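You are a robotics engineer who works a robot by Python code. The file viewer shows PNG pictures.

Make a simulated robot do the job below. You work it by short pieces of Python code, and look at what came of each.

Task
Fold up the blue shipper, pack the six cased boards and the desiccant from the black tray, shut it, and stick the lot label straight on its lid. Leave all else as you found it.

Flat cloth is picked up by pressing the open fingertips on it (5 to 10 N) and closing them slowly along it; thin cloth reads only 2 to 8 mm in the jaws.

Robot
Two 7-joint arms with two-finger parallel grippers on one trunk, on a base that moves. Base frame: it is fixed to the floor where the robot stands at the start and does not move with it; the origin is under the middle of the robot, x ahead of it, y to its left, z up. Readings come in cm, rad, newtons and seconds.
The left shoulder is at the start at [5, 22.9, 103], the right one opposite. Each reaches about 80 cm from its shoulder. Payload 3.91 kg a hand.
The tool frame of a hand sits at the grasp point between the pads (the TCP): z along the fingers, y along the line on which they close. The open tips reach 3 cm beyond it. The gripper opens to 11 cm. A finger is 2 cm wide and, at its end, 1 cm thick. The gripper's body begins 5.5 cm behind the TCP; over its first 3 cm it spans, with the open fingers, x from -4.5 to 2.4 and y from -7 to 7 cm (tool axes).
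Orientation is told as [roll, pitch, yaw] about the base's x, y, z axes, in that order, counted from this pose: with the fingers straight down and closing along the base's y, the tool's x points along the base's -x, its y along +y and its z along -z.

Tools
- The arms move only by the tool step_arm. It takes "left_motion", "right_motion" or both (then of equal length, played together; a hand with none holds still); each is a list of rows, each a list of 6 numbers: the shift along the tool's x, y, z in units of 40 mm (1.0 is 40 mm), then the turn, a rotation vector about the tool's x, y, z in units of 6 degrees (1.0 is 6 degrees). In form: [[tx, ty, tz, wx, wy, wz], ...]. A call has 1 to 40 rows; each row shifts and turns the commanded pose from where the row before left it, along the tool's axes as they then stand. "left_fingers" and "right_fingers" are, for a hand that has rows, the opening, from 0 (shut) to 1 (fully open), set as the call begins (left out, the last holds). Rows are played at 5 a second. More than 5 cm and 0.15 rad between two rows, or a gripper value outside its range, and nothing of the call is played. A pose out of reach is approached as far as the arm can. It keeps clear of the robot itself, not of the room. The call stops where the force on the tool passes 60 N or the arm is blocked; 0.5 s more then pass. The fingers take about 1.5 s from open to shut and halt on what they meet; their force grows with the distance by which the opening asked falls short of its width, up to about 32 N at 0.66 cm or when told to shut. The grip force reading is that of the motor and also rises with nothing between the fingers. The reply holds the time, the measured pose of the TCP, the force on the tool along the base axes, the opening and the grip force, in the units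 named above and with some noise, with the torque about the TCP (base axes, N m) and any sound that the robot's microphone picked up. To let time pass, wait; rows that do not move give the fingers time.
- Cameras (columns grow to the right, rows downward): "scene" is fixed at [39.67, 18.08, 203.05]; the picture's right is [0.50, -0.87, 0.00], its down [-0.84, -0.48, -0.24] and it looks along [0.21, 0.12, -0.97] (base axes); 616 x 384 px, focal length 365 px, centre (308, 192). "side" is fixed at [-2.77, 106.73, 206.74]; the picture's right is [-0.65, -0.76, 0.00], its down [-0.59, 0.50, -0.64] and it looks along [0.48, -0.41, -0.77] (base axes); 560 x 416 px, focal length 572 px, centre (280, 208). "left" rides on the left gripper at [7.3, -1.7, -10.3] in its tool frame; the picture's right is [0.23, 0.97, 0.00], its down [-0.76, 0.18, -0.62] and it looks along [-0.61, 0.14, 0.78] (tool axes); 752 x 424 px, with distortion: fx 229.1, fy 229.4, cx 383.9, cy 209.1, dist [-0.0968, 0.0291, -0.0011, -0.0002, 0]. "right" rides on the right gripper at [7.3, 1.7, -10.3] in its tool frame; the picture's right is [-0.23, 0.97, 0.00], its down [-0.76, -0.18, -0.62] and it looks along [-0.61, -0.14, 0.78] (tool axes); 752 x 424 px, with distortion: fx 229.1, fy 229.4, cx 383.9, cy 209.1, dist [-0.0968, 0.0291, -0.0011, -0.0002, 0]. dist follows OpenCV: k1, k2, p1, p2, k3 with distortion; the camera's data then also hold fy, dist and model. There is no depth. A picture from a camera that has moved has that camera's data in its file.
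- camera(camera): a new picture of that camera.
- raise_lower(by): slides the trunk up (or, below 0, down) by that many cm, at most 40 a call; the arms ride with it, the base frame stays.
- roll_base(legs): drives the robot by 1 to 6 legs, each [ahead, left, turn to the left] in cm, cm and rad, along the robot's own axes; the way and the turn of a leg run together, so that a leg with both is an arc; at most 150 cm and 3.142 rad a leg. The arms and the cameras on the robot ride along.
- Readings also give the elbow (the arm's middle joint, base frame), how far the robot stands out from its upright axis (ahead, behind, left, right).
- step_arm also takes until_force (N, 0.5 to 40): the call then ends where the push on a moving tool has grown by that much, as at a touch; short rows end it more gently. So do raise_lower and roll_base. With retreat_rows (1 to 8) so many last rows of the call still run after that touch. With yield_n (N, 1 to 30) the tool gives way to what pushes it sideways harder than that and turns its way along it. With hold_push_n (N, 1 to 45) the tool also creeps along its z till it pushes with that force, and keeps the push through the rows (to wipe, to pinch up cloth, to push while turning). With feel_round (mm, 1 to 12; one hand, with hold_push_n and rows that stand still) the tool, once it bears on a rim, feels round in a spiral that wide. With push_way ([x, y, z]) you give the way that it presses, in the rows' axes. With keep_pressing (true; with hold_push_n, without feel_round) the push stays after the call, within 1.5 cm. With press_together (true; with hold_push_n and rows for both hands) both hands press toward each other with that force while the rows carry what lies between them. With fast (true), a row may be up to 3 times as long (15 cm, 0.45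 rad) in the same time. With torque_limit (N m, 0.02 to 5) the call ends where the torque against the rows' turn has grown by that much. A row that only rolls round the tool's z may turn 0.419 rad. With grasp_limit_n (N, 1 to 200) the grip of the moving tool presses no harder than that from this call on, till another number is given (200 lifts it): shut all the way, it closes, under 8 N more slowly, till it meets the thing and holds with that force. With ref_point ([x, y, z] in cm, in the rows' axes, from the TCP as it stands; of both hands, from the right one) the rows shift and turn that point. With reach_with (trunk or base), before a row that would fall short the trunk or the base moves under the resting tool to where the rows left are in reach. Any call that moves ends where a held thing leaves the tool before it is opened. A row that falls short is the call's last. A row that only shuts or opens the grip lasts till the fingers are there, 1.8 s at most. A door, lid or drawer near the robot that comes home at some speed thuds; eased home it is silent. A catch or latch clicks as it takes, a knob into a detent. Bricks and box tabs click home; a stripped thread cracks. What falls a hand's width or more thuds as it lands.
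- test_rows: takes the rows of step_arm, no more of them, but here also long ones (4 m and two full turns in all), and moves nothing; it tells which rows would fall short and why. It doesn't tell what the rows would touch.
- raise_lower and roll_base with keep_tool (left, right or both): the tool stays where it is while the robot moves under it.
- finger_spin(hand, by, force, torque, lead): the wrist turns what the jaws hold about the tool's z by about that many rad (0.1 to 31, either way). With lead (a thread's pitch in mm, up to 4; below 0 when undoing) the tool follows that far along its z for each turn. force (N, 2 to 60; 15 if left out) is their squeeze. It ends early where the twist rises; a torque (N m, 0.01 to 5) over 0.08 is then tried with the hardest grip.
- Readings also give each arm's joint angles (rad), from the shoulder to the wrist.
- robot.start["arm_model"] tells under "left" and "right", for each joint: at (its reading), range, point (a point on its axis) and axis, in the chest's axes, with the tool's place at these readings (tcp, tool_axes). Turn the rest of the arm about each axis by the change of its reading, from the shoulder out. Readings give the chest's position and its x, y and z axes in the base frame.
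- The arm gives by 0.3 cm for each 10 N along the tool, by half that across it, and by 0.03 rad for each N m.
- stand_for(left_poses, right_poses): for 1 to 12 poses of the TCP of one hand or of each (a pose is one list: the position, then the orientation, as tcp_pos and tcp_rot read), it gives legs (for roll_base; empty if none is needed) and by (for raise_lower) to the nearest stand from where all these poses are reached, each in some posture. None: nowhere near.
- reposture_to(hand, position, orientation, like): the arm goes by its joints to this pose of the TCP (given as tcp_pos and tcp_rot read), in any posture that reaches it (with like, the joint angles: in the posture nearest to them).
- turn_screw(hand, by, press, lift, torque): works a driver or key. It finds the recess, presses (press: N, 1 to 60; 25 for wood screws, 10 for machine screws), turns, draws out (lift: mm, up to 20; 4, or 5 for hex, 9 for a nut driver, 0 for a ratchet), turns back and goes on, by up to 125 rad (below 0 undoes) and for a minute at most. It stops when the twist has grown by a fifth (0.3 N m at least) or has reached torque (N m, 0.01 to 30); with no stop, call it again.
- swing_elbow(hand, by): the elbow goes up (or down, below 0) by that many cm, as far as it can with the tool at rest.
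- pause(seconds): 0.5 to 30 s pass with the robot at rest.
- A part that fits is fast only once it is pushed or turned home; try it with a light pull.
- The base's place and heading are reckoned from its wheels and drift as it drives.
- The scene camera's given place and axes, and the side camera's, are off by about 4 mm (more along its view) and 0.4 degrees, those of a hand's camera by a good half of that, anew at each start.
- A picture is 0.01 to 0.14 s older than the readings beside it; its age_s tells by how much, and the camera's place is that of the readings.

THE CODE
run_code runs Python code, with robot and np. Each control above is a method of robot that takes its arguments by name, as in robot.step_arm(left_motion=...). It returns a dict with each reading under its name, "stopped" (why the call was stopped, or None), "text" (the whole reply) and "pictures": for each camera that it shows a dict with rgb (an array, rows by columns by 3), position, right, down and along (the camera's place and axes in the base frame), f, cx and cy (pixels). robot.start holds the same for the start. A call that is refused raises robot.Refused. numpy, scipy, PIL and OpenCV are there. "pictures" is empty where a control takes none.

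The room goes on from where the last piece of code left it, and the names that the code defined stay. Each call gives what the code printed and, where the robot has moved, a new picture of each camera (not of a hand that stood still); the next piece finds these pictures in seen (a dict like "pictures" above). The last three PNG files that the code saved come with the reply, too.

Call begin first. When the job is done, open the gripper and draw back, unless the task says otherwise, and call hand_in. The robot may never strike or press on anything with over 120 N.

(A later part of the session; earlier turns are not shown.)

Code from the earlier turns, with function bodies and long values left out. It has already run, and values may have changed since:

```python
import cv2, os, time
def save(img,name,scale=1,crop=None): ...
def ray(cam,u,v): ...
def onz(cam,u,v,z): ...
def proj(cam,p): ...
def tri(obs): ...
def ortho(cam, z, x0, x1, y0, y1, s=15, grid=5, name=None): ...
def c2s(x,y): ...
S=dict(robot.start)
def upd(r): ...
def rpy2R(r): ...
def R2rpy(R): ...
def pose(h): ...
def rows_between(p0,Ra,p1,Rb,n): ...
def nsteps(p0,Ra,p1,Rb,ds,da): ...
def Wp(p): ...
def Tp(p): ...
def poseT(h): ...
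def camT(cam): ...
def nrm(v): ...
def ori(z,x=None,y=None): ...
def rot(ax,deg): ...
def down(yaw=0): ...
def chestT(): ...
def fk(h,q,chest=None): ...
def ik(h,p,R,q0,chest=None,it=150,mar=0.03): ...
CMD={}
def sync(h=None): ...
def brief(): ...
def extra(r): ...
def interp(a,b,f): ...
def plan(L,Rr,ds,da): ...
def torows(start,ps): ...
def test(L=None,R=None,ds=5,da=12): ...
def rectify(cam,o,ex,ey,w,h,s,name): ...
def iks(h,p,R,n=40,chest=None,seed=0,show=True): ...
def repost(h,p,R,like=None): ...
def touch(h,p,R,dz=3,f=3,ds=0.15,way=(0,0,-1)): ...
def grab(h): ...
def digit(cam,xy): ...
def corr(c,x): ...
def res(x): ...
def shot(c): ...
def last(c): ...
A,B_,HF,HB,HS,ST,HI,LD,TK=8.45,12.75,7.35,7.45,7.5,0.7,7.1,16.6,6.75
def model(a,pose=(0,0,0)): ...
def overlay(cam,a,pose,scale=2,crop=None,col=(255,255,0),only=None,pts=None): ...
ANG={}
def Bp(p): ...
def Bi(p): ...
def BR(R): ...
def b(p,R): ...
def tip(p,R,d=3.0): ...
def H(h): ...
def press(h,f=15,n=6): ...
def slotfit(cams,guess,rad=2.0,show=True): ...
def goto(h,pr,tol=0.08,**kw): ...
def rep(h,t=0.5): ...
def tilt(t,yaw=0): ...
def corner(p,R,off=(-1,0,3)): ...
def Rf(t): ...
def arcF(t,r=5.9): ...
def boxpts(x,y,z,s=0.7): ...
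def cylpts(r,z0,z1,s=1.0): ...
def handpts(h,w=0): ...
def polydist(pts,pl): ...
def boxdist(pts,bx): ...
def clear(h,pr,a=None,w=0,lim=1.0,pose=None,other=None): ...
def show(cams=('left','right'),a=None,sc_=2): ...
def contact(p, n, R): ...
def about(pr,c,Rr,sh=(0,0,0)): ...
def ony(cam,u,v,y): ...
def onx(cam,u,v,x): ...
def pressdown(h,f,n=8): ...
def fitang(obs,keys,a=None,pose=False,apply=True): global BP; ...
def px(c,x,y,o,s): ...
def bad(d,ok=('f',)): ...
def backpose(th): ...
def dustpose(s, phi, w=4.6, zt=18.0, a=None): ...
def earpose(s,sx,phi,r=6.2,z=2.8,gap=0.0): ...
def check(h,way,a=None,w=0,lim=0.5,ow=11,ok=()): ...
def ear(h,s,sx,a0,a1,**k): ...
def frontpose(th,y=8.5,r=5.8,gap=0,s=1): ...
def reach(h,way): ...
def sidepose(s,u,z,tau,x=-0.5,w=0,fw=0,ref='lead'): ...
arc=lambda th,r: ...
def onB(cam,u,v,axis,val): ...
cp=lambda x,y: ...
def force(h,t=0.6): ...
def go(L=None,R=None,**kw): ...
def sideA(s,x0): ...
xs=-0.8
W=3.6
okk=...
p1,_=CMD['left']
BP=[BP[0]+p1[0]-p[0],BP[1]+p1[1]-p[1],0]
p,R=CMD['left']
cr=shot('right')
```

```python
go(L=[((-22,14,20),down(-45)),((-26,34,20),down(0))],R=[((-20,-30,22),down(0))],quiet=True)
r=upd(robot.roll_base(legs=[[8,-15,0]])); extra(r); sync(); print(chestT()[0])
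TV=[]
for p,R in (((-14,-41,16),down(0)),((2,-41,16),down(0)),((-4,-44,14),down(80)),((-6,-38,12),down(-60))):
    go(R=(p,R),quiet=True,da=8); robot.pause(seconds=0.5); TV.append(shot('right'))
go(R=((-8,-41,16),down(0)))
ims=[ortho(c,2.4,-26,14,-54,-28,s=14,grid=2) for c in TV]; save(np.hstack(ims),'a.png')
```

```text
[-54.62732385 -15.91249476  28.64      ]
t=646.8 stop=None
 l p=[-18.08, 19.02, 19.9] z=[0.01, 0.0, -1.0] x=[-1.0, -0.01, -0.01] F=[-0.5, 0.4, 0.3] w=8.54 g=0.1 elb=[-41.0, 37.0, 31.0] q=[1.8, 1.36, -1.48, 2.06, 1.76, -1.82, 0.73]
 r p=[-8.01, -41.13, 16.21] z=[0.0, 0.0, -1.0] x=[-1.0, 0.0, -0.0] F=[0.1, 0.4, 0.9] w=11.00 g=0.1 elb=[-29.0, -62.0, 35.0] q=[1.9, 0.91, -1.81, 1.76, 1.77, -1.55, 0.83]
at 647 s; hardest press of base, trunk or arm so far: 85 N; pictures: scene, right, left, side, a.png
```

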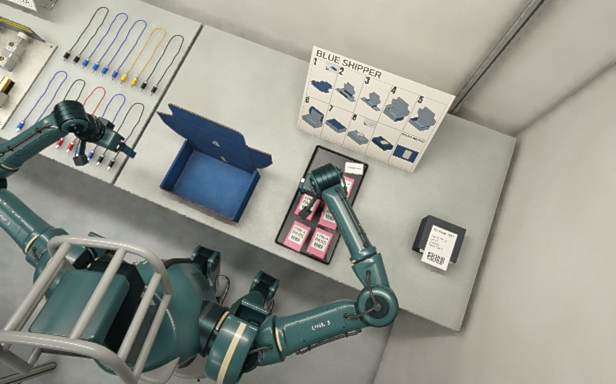

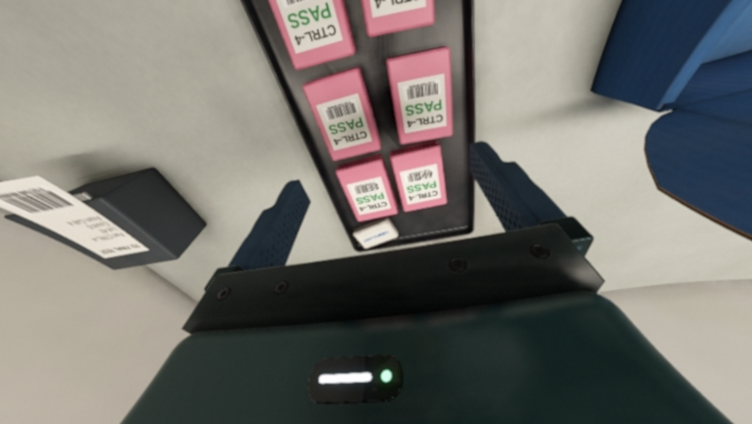

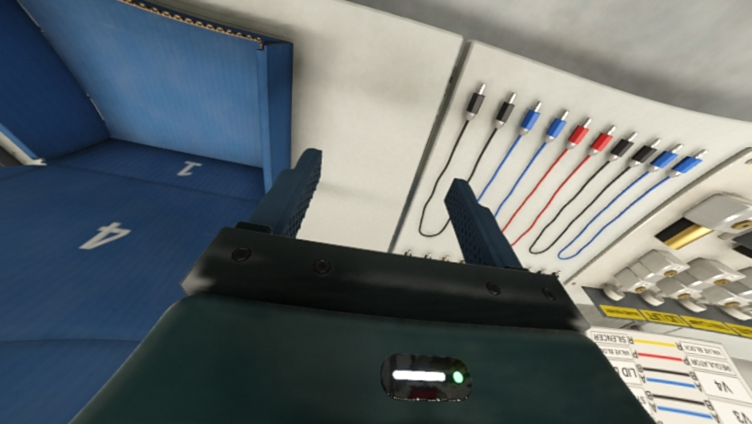

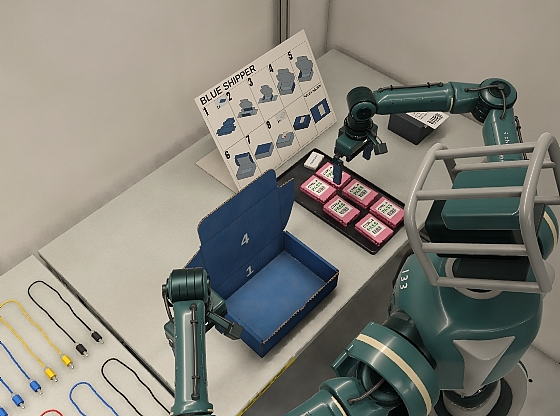

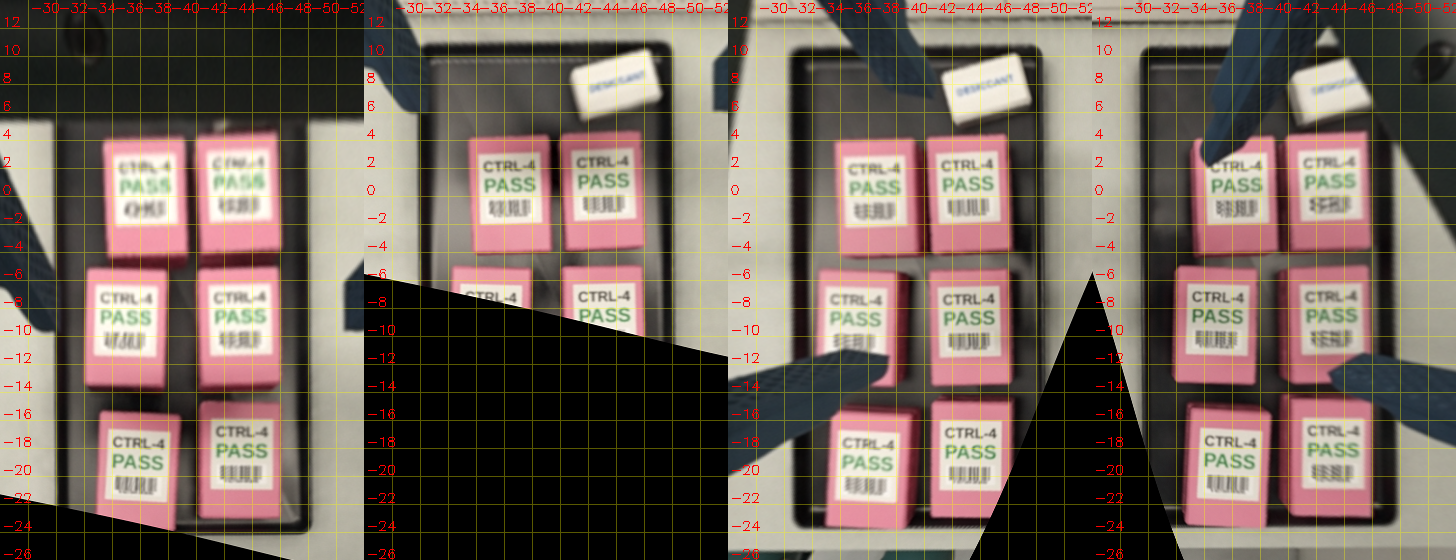

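```python
CASES={'a':(-19.6,-37.8),'b':(-18.8,-45.1),'c':(-9.3,-37.0),'d':(-9.3,-45.1),'e':(0,-38.3),'f':(0.3,-45.0)}
def labelrect(cam,xy,z,s=24,half=4.2):
    im=ortho(cam,z,xy[0]-half,xy[0]+half,xy[1]-half,xy[1]+half,s=s,grid=0).astype(float)
    g=im[...,1]/(im[...,0]+1); pink=(g<0.8)&(im[...,0]>110)
    m=(~pink).astype(np.uint8); n,lab,st,ce=cv2.connectedComponentsWithStats(m,connectivity=4)
    i=lab[lab.shape[0]//2,lab.shape[1]//2]
    if i==0: return None
    pts=np.argwhere(lab==i).astype(np.float32); (r_,c_),(a,b_),ang=cv2.minAreaRect(pts)
    if not(18<st[i,4]/s/s<27) or st[i,4]/(a*b_)<0.9: return None
    ang=(ang+45)%90-45
    return np.array([xy[0]+half-r_/s,xy[1]+half-c_/s,z]),ang,sorted([a/s,b_/s])
for k,xy in CASES.items():
    obs=[];an=[]
    for c in TV+[last('right')]:
        r_=labelrect(c,(xy[0]+0.5,xy[1]),2.4)
        if r_ is not None: obs.append((c,*proj(c,r_[0])[0])); an.append(round(r_[1],1))
    if len(obs)>1: p,res_=tri(obs); print(k,np.round(p,2),res_,an)
ortho(TV[1],2.3,-6,13,-52,-32,s=45,grid=1,name='a.png'); ortho(TV[2],2.3,-6,13,-52,-32,s=45,grid=1,name='b.png');
```

```text
a [-19.25 -37.83   2.3 ] [0.05, 0.08, 0.04] [-2.9, -2.9, -2.9]
b [-18.45 -45.29   2.34] [0.03, 0.09, 0.06] [0.0, 0.0, 0.0]
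c [ -8.79 -36.93   2.36] [0.07, 0.03, 0.1] [-1.6, -1.5, -1.4]
d [ -8.81 -45.14   2.47] [0.04, 0.14, 0.16] [1.4, 1.4, 1.3]
e [  0.51 -38.38   2.41] [0.04, 0.05, 0.16, 0.17] [1.6, 1.7, 1.8, 1.8]
f [  0.83 -45.06   2.37] [0.02, 0.04, 0.18, 0.04, 0.17] [2.2, 2.6, 2.4, 2.3, 2.6]
at 647 s; hardest press of base, trunk or arm so far: 85 N; pictures: a.png, b.png
```

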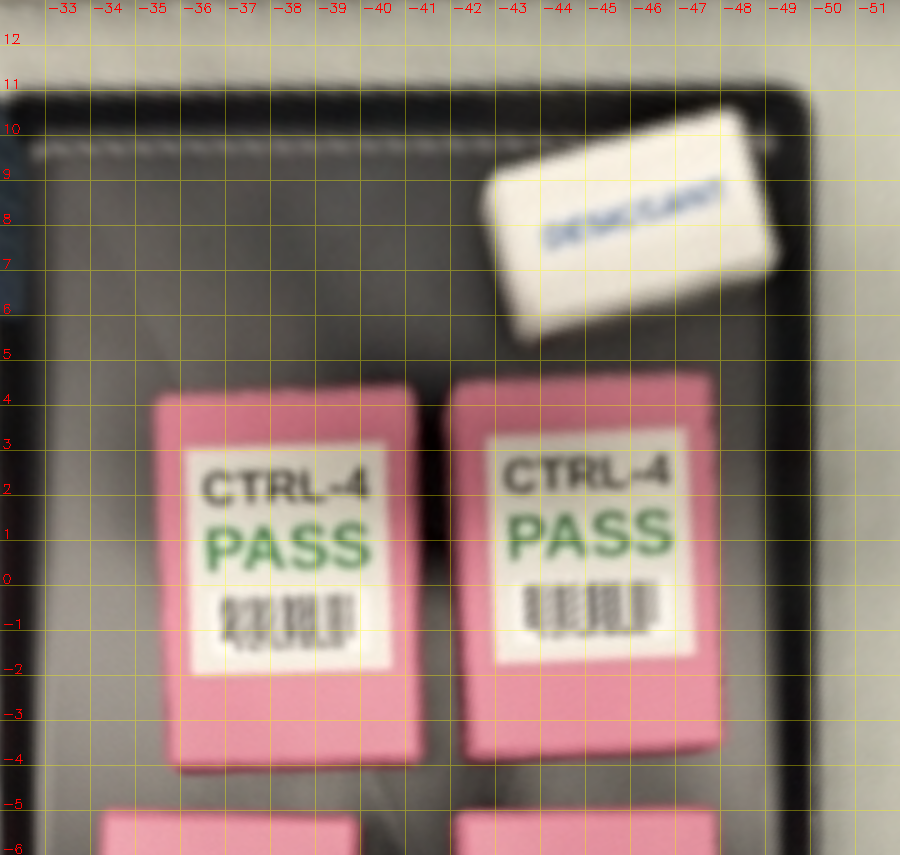

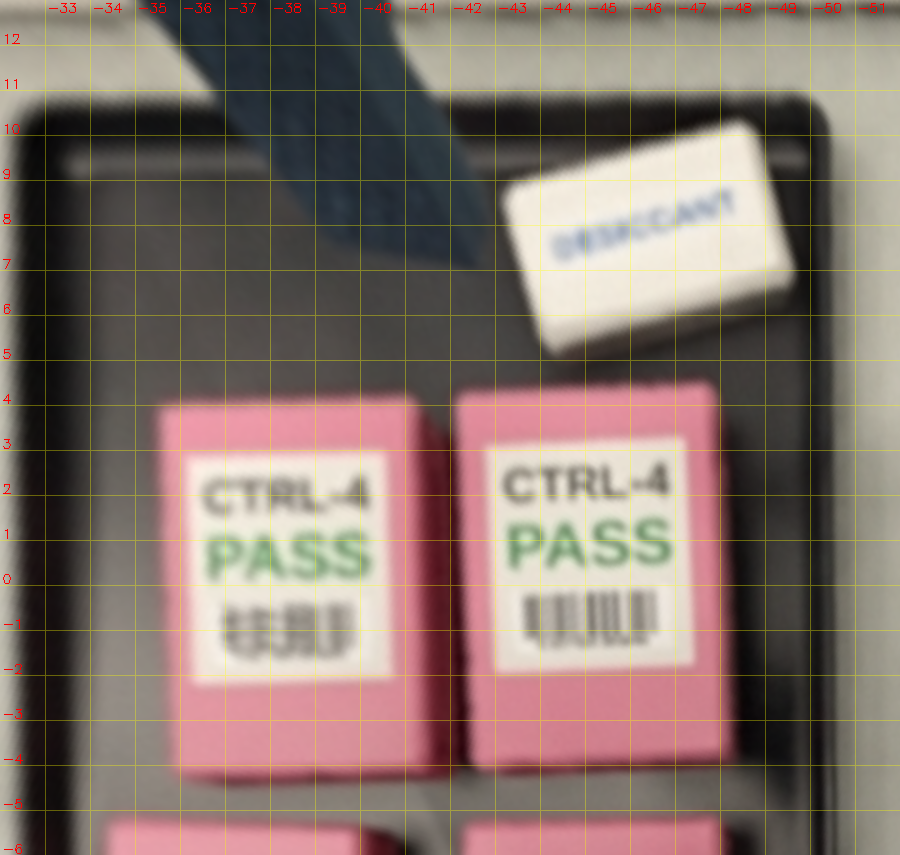

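```python
CASES={'a':(-19.67,-37.8,-2.9),'b':(-18.87,-45.29,0),'c':(-9.21,-36.92,-1.5),'d':(-9.23,-45.15,1.4),'e':(0.09,-38.39,1.7),'f':(0.41,-45.08,2.4)}
BP=[-14.3,-5.8,0]; ANG.update(F=88)
way=[((-18,-30,24),down(0)),((-20,-7,24),rot('y',10)@down(0))]
if not check('right',way,w=11,lim=1):
    go(R=way,quiet=True); robot.pause(seconds=0.5)
    cr=shot('right'); ortho(cr,7.7,-26,-2,-22,10,s=40,grid=1,name='a.png')
```

```text
check {}
at 651 s; hardest press of base, trunk or arm so far: 85 N; pictures: scene, right, side, a.png
```

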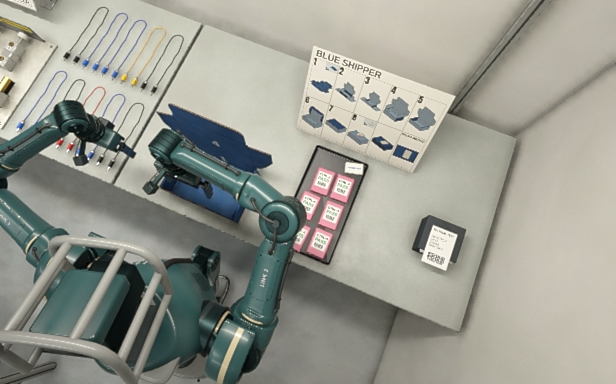

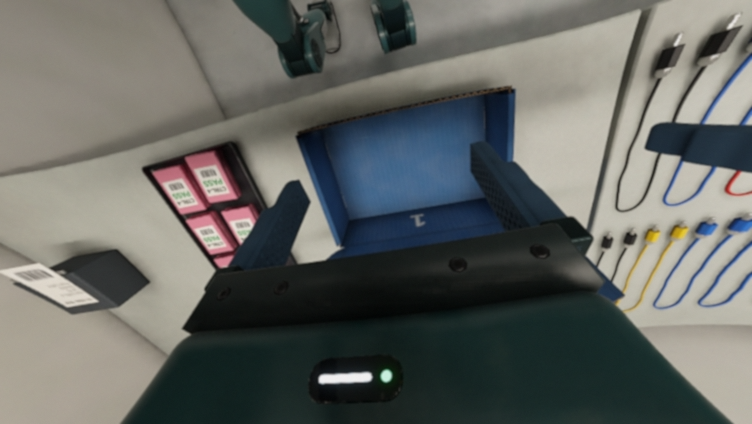

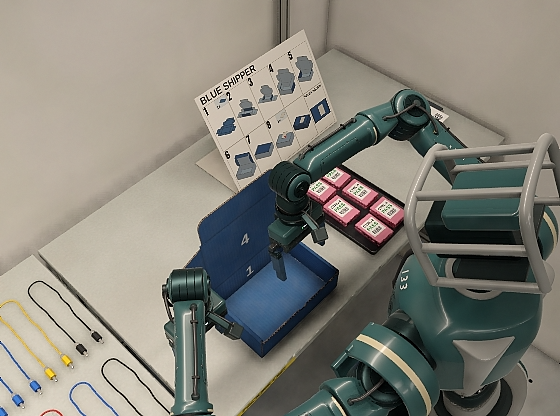

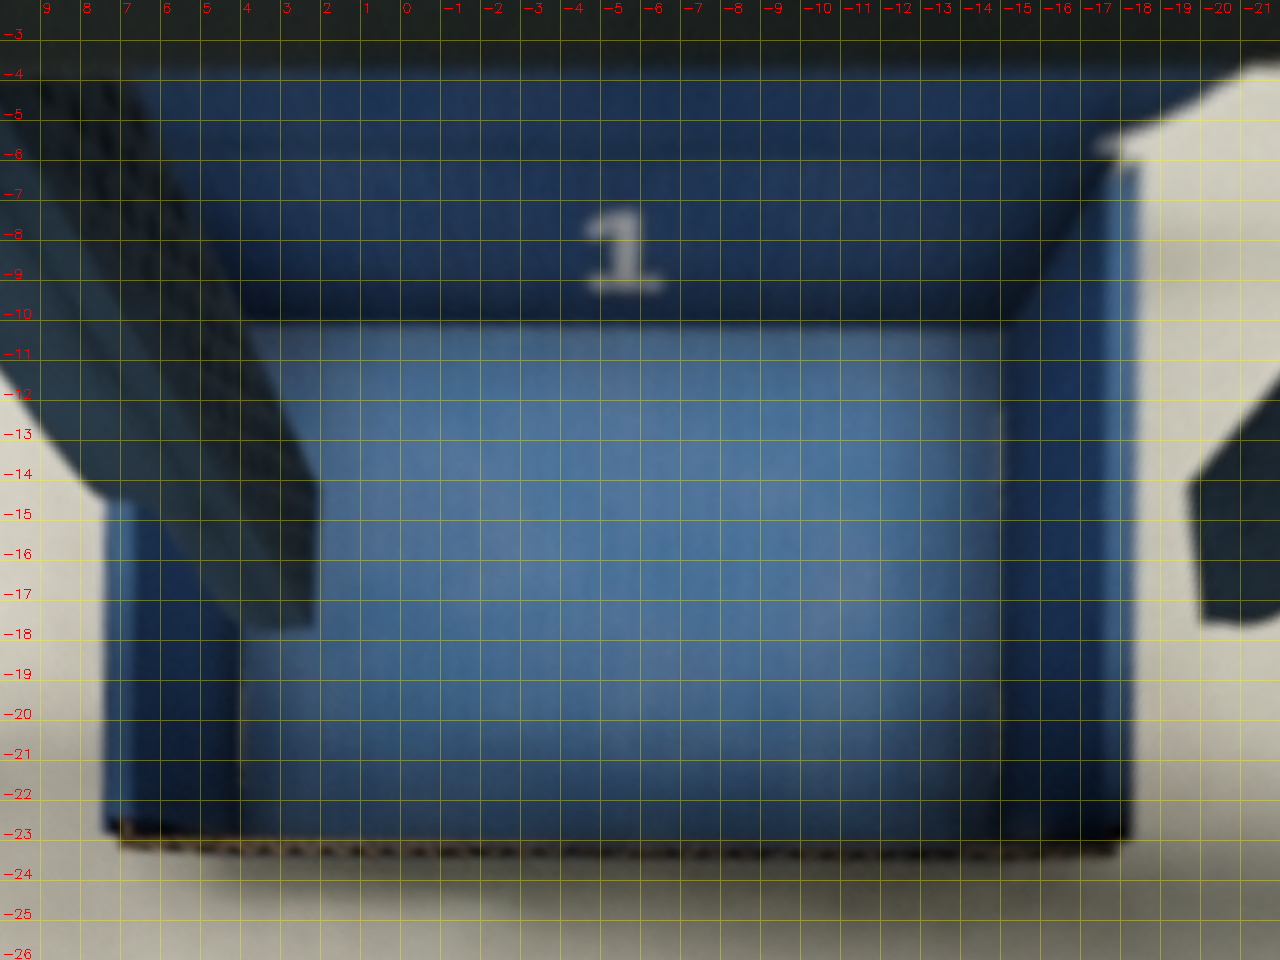

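```python
BP=[-14.45,-5.5,-0.5]
def pick(x,y,yaw,wopen=6.25,ztip=0.8,f=20):
    R=down(yaw)
    goto('right',[((min(x,-14),y,15),R),((x,y,15),R),((x,y,6.2),R)],rf=wopen/11,da=8)
    r=go(R=((x,y,3+ztip),R),ds=0.4,quiet=True,until_force=4)
    if r['stopped']: brief(); return False
    go(R=CMD['right'],rf=0,hold=3,quiet=True,grasp_limit_n=f); upd(robot.pause(seconds=0.5)); w=S['right_grip_width']
    r=go(R=[((x,y,6),R),((x,y,15),R)],ds=1.5,quiet=True); F=force('right',1)
    print('gripped',w,S['right_grip_width'],S['right_grip_force'],np.round(F,1)); return not r['stopped'] and w>2
def place(bx,by,zb,yaw=0,wopen=6.3,ztip=0.8):
    # zb: height of the surface that takes the thing
    R=down(yaw); p,_=CMD['right']; zt=3+ztip-0.3+zb
    way=[((-15.5,min(p[1],-32),15),BR(R)),b((-1,by,15),R),b((bx,by,15),R),b((bx,by,zt+0.7),R)]
    if check('right',way,w=6.3,lim=0.3,ow=8.5): return False
    r=goto('right',way,da=8,ds=2.2)
    if r['stopped'] or r['short']: brief(); return False
    r=go(R=b((bx,by,zt-0.8),R),ds=0.12,quiet=True,until_force=3); z=poseT('right')[0][2]
    print('down at',round(z,2),'expected',round(zt,2),'surface',round(z-3-ztip+0.3,2))
    if not r['stopped']: return False
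    go(R=CMD['right'],rf=wopen/11,hold=3,quiet=True)
    go(R=[b((bx,by,z+3),R),b((bx,by,15),R),b((-1,by,15.5),R)],ds=1.5,quiet=True); return True
if pick(*CASES['c']):
    cp1=shot('right'); place(1.0,6.4,0.3)
```

```text
gripped 5.7 5.7 17.8 [ 0.5  0.4 -0.4]
check {}
  !! stopped in row 9 (right hand): the force on the tool changed by as much as was asked; the commanded pose now lies on the row's line, as far along as the tool got
down at 3.81 expected 3.8 surface 0.31
at 677 s; hardest press of base, trunk or arm so far: 85 N; pictures: scene, right, side
```

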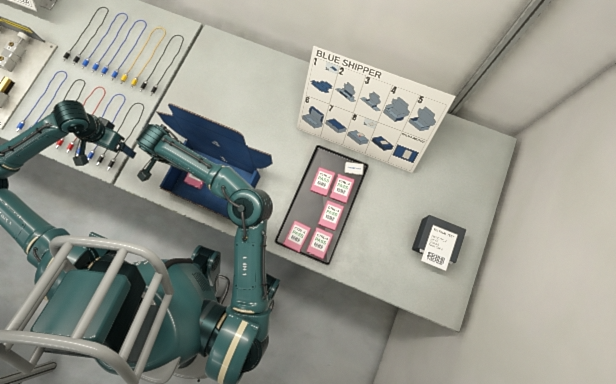

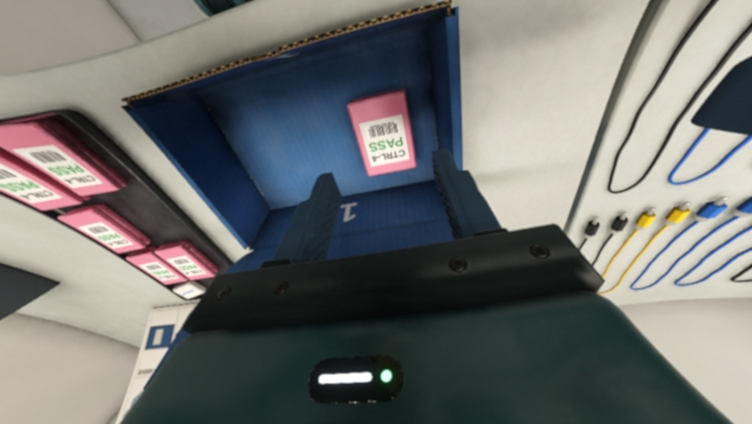

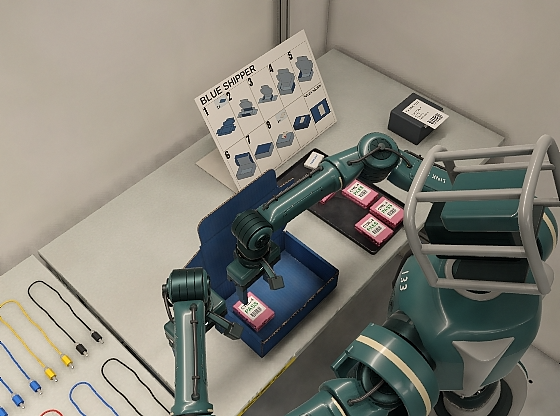

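```python
okk=pick(*CASES['a']) and place(1.0,6.4,2.4)
okk=okk and pick(*CASES['b']) and place(1.0,6.4,4.5)
print(okk)
```

```text
gripped 5.72 5.72 18.3 [ 0.1 -0.9 -0.6]
check {}
  !! stopped in row 11 (right hand): the force on the tool changed by as much as was asked; the commanded pose now lies on the row's line, as far along as the tool got
down at 5.65 expected 5.9 surface 2.15
  !! stopped in row 4 (right hand): the force on the tool changed by as much as was asked; the commanded pose now lies on the row's line, as far along as the tool got
t=712.4 stop=stopped in row 4 (right hand): the force on the tool changed by as much as was asked; the commanded pose now lies on the row's line, as far along as the tool got
 l p=[-18.09, 19.03, 19.88] z=[0.01, 0.0, -1.0] x=[-1.0, -0.01, -0.01] F=[-0.2, -0.1, 0.7] w=8.54 g=0.0 elb=[-41.0, 37.0, 31.0] q=[1.81, 1.35, -1.48, 2.05, 1.76, -1.82, 0.73]
 r p=[-18.72, -45.47, 5.35] z=[0.0, -0.0, -1.0] x=[-1.0, -0.0, 0.0] F=[-0.6, 0.4, 1.0] w=6.32 g=0.1 elb=[-38.0, -68.0, 30.0] q=[1.75, 1.25, -1.94, 2.17, 1.51, -1.38, 0.92]
False
at 712 s; hardest press of base, trunk or arm so far: 85 N; pictures: scene, right, side
```

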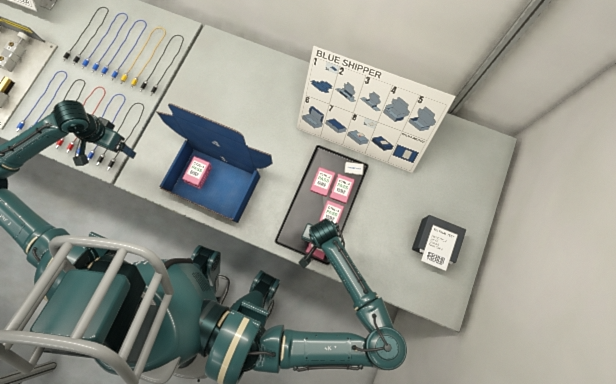

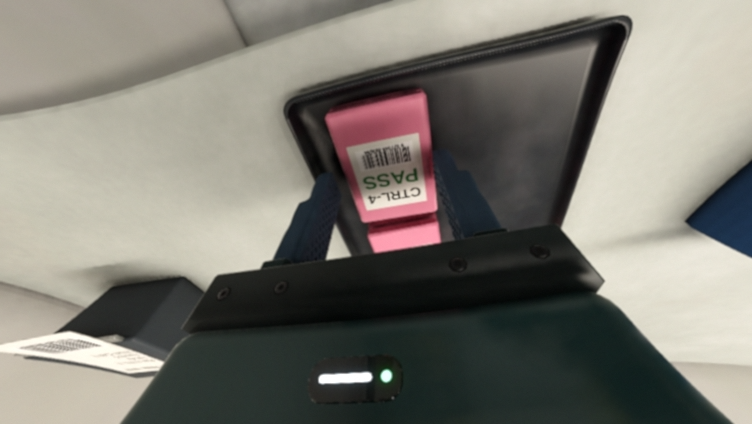

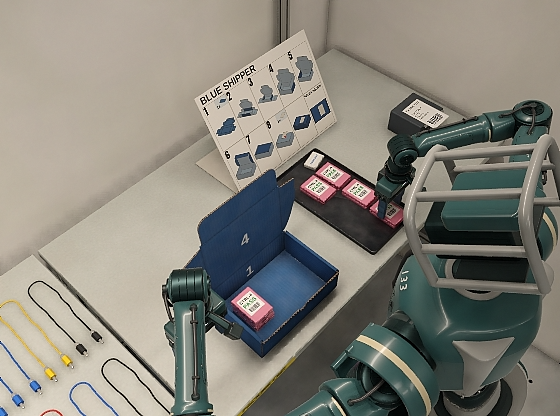

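```python
def pick(x,y,yaw,wopen=6.4,ztip=0.8,f=20,look=True,first=True):
    R=down(yaw)
    way=[((min(x,-14),y,15),R),((x,y,15),R)] if first else []
    goto('right',way+[((x,y,6.4),R)],rf=wopen/11,da=8)
    if look:
        c=shot('right'); r_=labelrect(c,(x+0.42,y),2.35)
        if r_ is not None:
            print('seen',np.round(r_[0],2),round(r_[1],1),'tool',np.round(poseT('right')[0],2)); x,y=r_[0][0]-0.42,r_[0][1]
    for i in range(3):
        upd(robot.pause(seconds=0.5)); sync('right'); p=CMD['right'][0]
        if abs(p[1]-y)<0.09 and abs(p[0]-x)<0.25: break
        go(R=((x,y,5.9),R),quiet=True,hold=1)
    p=CMD['right'][0]
    r=go(R=((p[0],p[1],3+ztip),R),ds=0.4,quiet=True,until_force=4)
    if r['stopped']: brief(); return False
    go(R=CMD['right'],rf=0,hold=3,quiet=True,grasp_limit_n=f); upd(robot.pause(seconds=0.5)); w=S['right_grip_width']
    r=go(R=[((x,y,6),R),((x,y,15),R)],ds=1.5,quiet=True); F=force('right',1)
    print('gripped',w,S['right_grip_width'],S['right_grip_force'],np.round(F,1)); return not r['stopped'] and w>2
okk=pick(*CASES['b'],first=False) and place(1.0,6.4,4.2)
okk=okk and pick(*CASES['d']) and place(1.0,-1.5,0.3)
print(okk)
```

```text
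gripped 5.68 5.68 18.1 [-0.5  1.3 -0.3]
check {}
  !! stopped in row 11 (right hand): the force on the tool changed by as much as was asked; the commanded pose now lies on the row's line, as far along as the tool got
down at 7.51 expected 7.7 surface 4.01
gripped 5.7 5.7 17.7 [1.2 0.4 0.1]
check {}
  !! stopped in row 9 (right hand): the force on the tool changed by as much as was asked; the commanded pose now lies on the row's line, as far along as the tool got
down at 3.7 expected 3.8 surface 0.2
True
at 765 s; hardest press of base, trunk or arm so far: 85 N; pictures: scene, right, side
```

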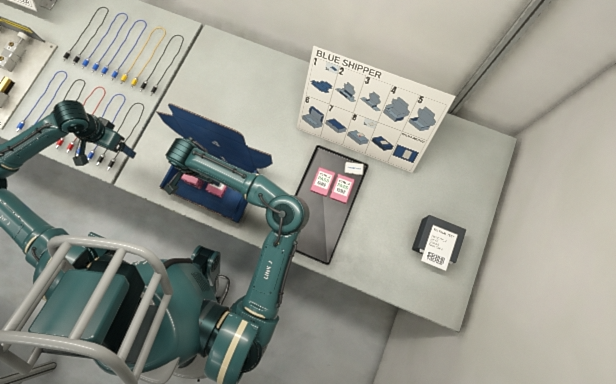

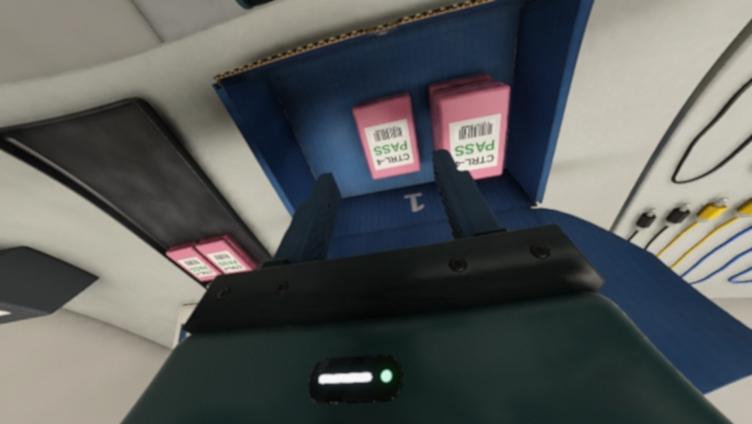

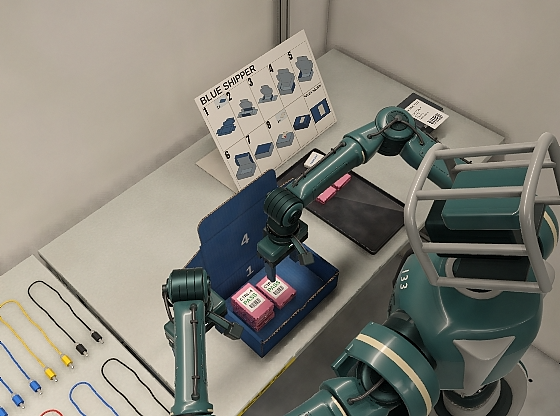

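```python
x,y,a_=CASES['e']
okk=pick(x,y,90+a_,wopen=9.5,look=False) and place(1.0,-1.5,2.2,yaw=90,wopen=9.2)
okk=okk and pick(*CASES['f'],look=False) and place(1.0,-1.5,4.1)
print(okk)
```

```text
gripped 8.3 8.3 18.7 [-0.5 -0.4 -0.9]
check {}
  !! stopped in row 10 (right hand): the force on the tool changed by as much as was asked; the commanded pose now lies on the row's line, as far along as the tool got
down at 5.57 expected 5.7 surface 2.07
gripped 5.71 5.71 18.2 [0.2 0.5 0.1]
check {}
  !! stopped in row 10 (right hand): the force on the tool changed by as much as was asked; the commanded pose now lies on the row's line, as far along as the tool got
down at 7.49 expected 7.6 surface 3.99
True
at 822 s; hardest press of base, trunk or arm so far: 85 N; pictures: scene, side
```

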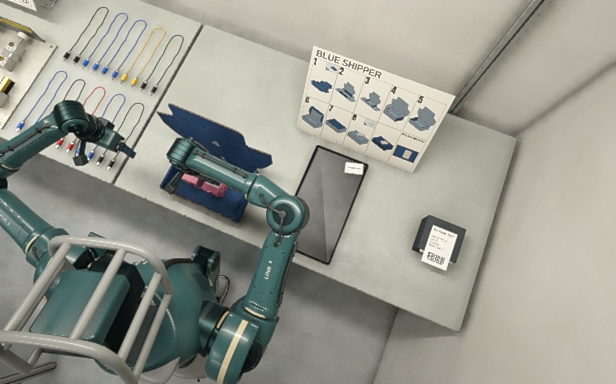

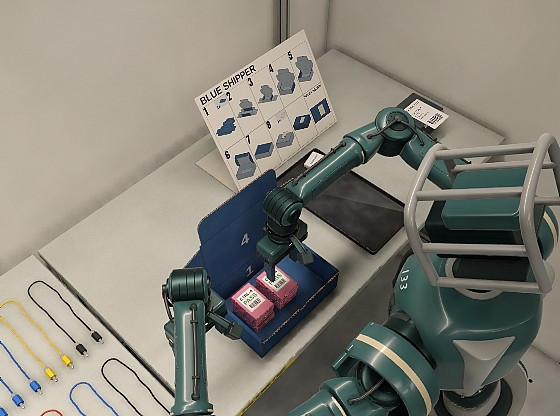

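```python
way=[((-15,-40,15),down(0)),((4,-44,12),tilt(5))]
if not check('right',way,w=6.3,lim=0.5) and reach('right',way):
    go(R=way,quiet=True); robot.pause(seconds=0.5); c1=shot('right')
    go(R=((5,-40,9),tilt(12,-30)),quiet=True); robot.pause(seconds=0.5); c2=shot('right')
    save(np.hstack([ortho(c,1.45,2,14,-52,-40,s=50,grid=1) for c in(c1,c2)]),'a.png'); brief()
```

```text
check {}
t=829.1 stop=None
 l p=[-18.09, 18.95, 19.89] z=[0.01, 0.0, -1.0] x=[-1.0, -0.01, -0.01] F=[0.5, 0.0, -0.5] w=8.54 g=0.1 elb=[-41.0, 37.0, 31.0] q=[1.78, 1.36, -1.48, 2.06, 1.75, -1.82, 0.73]
 r p=[5.36, -39.91, 8.95] z=[0.19, -0.1, -0.98] x=[-0.84, 0.5, -0.21] F=[0.1, -0.2, -0.3] w=6.30 g=0.0 elb=[-23.0, -54.0, 32.0] q=[1.68, 0.6, -1.82, 1.28, 1.51, -1.34, 1.23]
at 830 s; hardest press of base, trunk or arm so far: 85 N; pictures: scene, right, side, a.png
```

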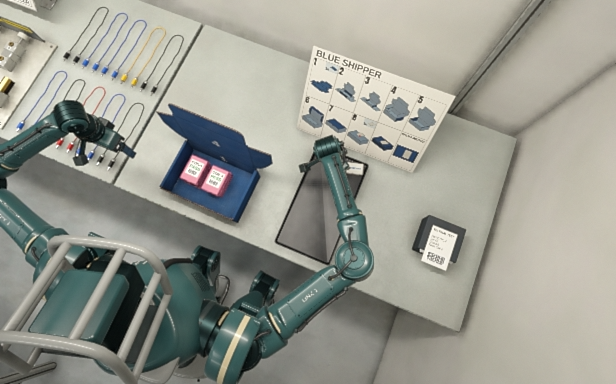

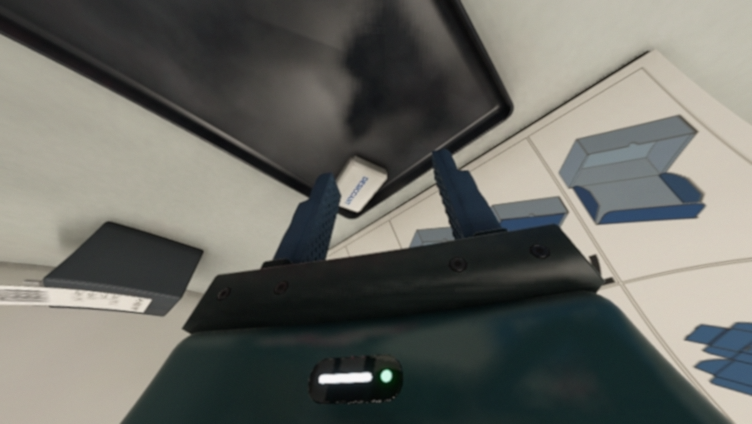

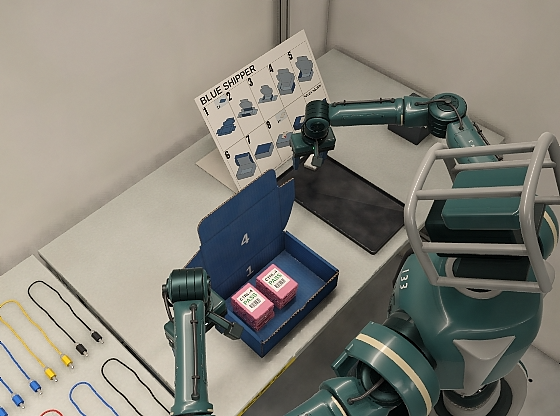

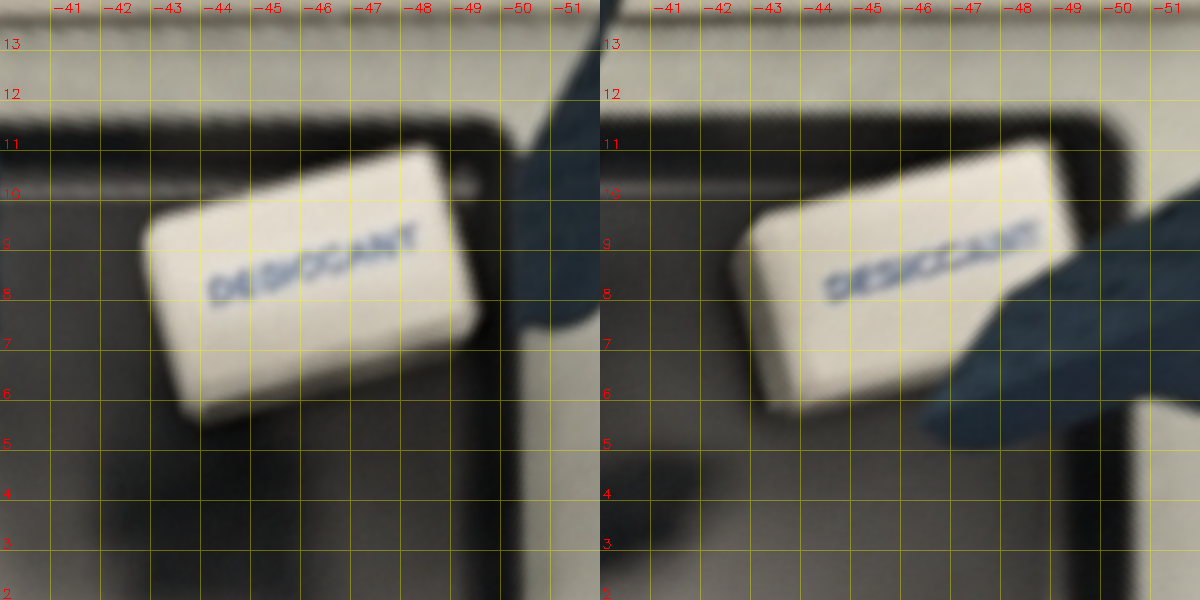

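```python
Rd=tilt(0,16)
way=[((8.2,-46.1,8),Rd),((8.2,-46.1,5.6),Rd)]
if not check('right',way,lim=0.3,ok=('f+/tray','f-/tray')) and reach('right',way):
    go(R=CMD['right'],rf=0,hold=4,quiet=True)
    goto('right',way,ds=1.5)
    r=go(R=((8.2,-46.1,3.9),Rd),ds=0.1,until_force=2.5,quiet=True); p,_=poseT('right'); print('top',p[2]-3)
    if r['stopped']:
        go(R=CMD['right'],hold=3,hold_push_n=3.5,quiet=True)
        p,R=CMD['right']; go(R=(p+np.array([-4.5,3,0]),R),ds=0.3,hold_push_n=3.5)
        p,R=CMD['right']; go(R=[(p+[0,0,3],R),((1,-43,12),down(0))],ds=1.5,quiet=True,rf=0.6); robot.pause(seconds=0.5)
        c1=shot('right'); ortho(c1,1.7,-3,14,-52,-31,s=40,grid=1,name='a.png')
```

```text
check {}
  !! stopped in row 13 (right hand): the force on the tool changed by as much as was asked; the commanded pose now lies on the row's line, as far along as the tool got
top 1.769999999999997
t=845.9 stop=None
 l p=[-18.11, 18.96, 19.9] z=[0.01, 0.0, -1.0] x=[-1.0, -0.01, -0.01] F=[1.1, -0.2, 0.1] w=8.54 g=0.1 elb=[-41.0, 37.0, 31.0] q=[1.78, 1.36, -1.47, 2.06, 1.75, -1.82, 0.73]
 r p=[3.87, -42.96, 4.69] z=[-0.0, 0.0, -1.0] x=[-0.96, -0.28, 0.0] F=[-0.4, -1.3, 3.9] w=0.00 g=17.6 elb=[-23.0, -55.0, 28.0] q=[1.54, 0.62, -1.72, 1.12, 1.63, -1.41, 0.22]
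at 848 s; hardest press of base, trunk or arm so far: 85 N; pictures: scene, right, side, a.png
```

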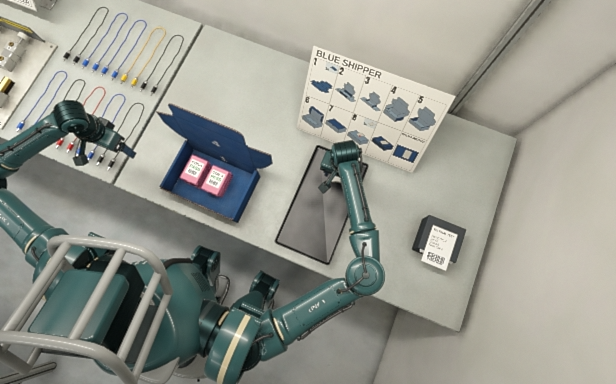

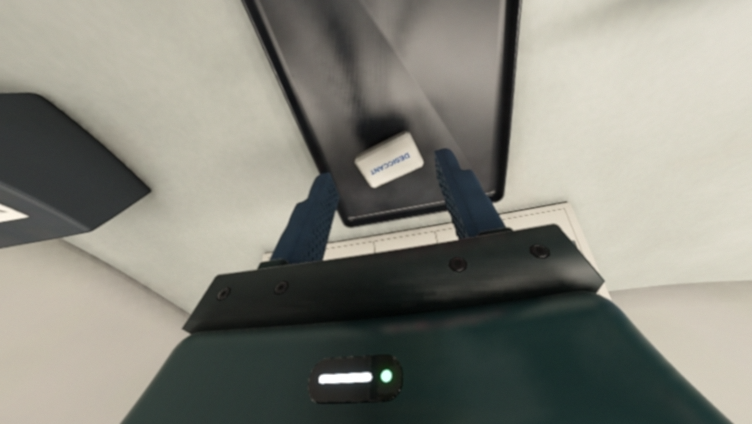

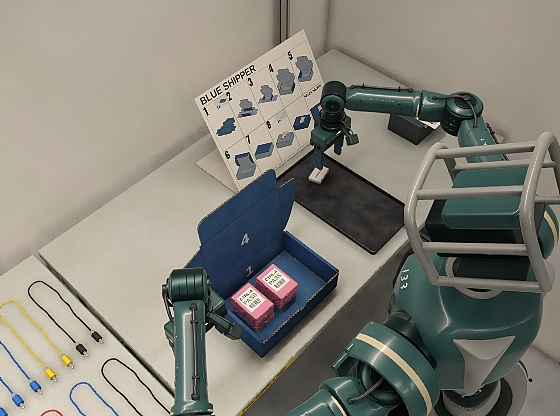

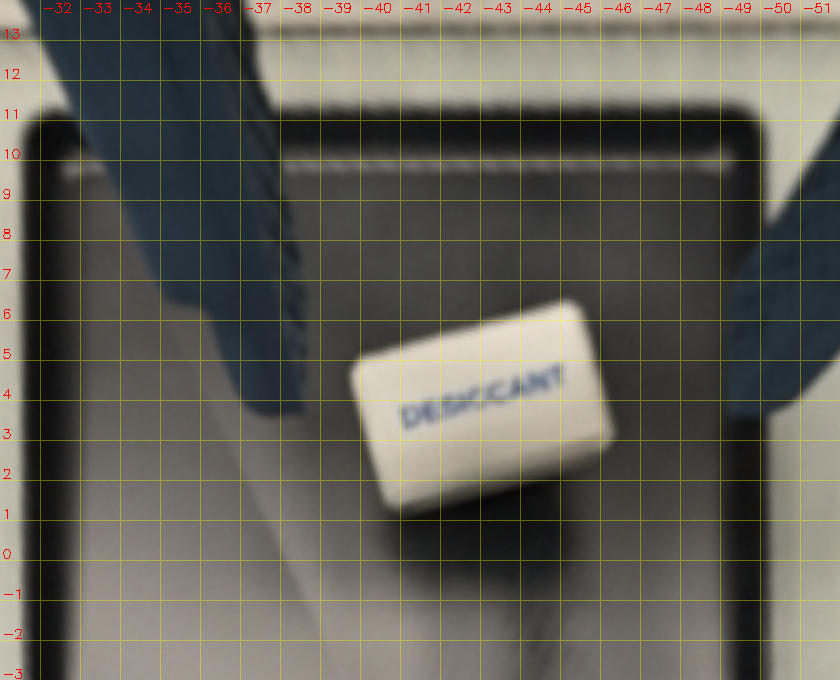

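```python
okk=pick(4.0,-43.05,16,wopen=7.2,ztip=0.7,f=12,look=False,first=False) and place(1.0,-7.0,0.3,yaw=90,wopen=7.0,ztip=0.7)
print(okk)
go(R=[b((-3,-3,20),down(45)),b((-4,0,22),rot('y',8)@down(0))],quiet=True,rf=1); robot.pause(seconds=0.5)
cr=shot('right'); save(overlay(cr,ANG,BP,2,(0,0,752,290)),'a.png')
```

```text
gripped 5.94 5.94 9.5 [ 0.2 -0.7 -0.5]
check {}
  !! stopped in row 6 (right hand): the force on the tool changed by as much as was asked; the commanded pose now lies on the row's line, as far along as the tool got
down at 3.88 expected 3.7 surface 0.48
True
at 879 s; hardest press of base, trunk or arm so far: 85 N; pictures: scene, right, side, a.png
```

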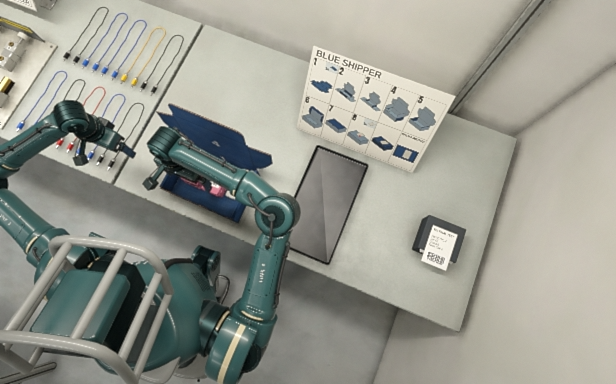

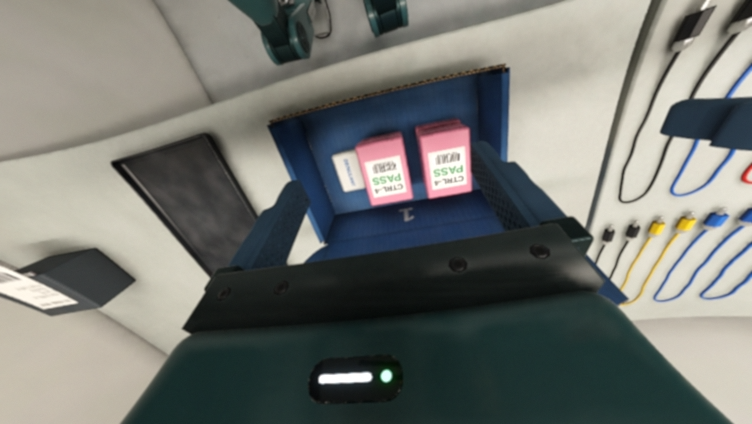

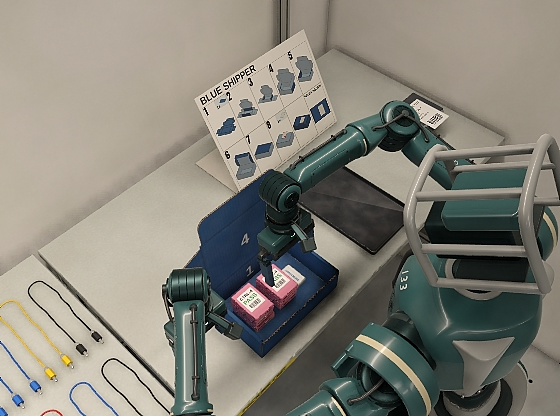

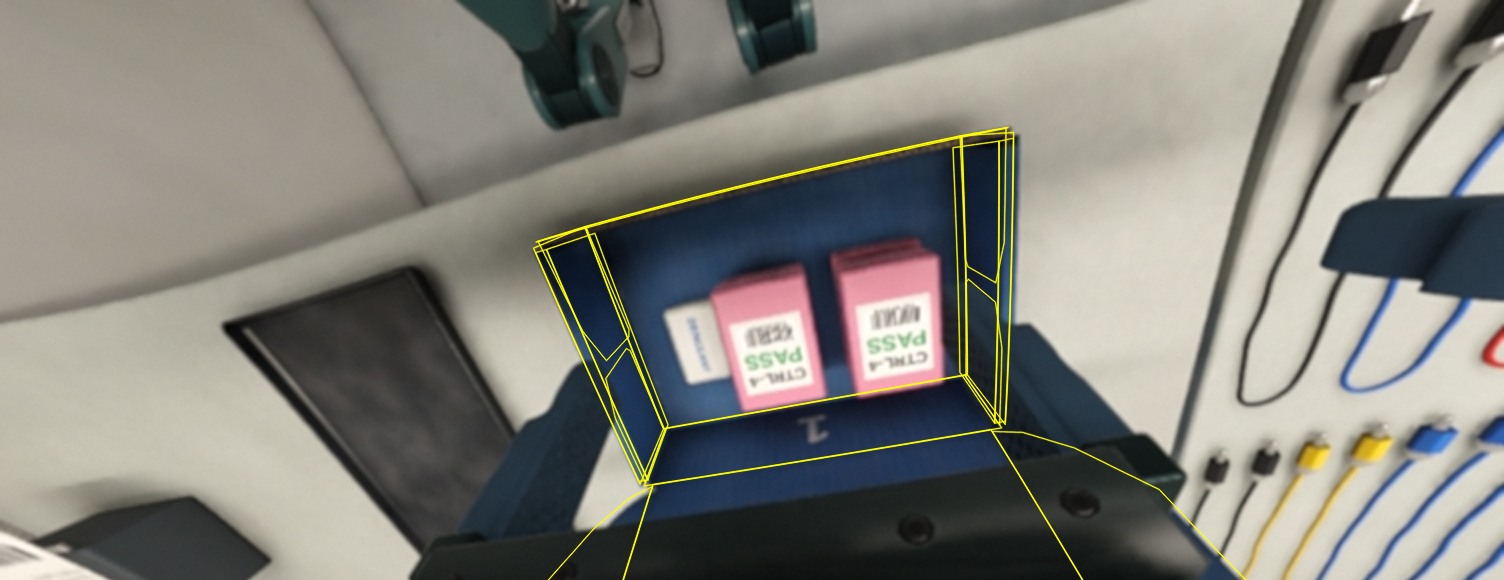

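```python
def dustpose(s,phi,w=4.4,zt=18.2,lean=28,a=None):
    n='DL' if s>0 else 'DR'; aa={**ANG,**(a or {}),n:phi}; M=model(aa,BP)[1][n]
    p=(M@np.array([A+zt,s*(11.85+w),0,1]))[:3]; d=s*M[:3,1]; t=np.radians(lean)
    R=ori(-M[:3,0]*np.cos(t)-d*np.sin(t),x=d); return (p-3*R[:,2],R)
def back(pr,d): return (pr[0]-d*pr[1][:,2],pr[1])
way=[tip((-4,-18,22),down(30)),tip((2,-23,27),dustpose(-1,20)[1]),back(dustpose(-1,-8),6)]
if not check('right',way,w=11,lim=0.7,ow=8.5) and reach('right',way):
    go(R=way,rf=0.45,quiet=True)
wl=[tip((-4,12.45,11),down(0))]
if not check('left',wl,w=8.5,lim=0.7,ow=5): go(L=wl,lf=0.35,quiet=True)
show(('left','right','side'))
```

```text
check {}
check {}
side crop origin 124 141 scale 4
at 885 s; hardest press of base, trunk or arm so far: 85 N; pictures: scene, right, left, side, a.png, b.png, c.png
```

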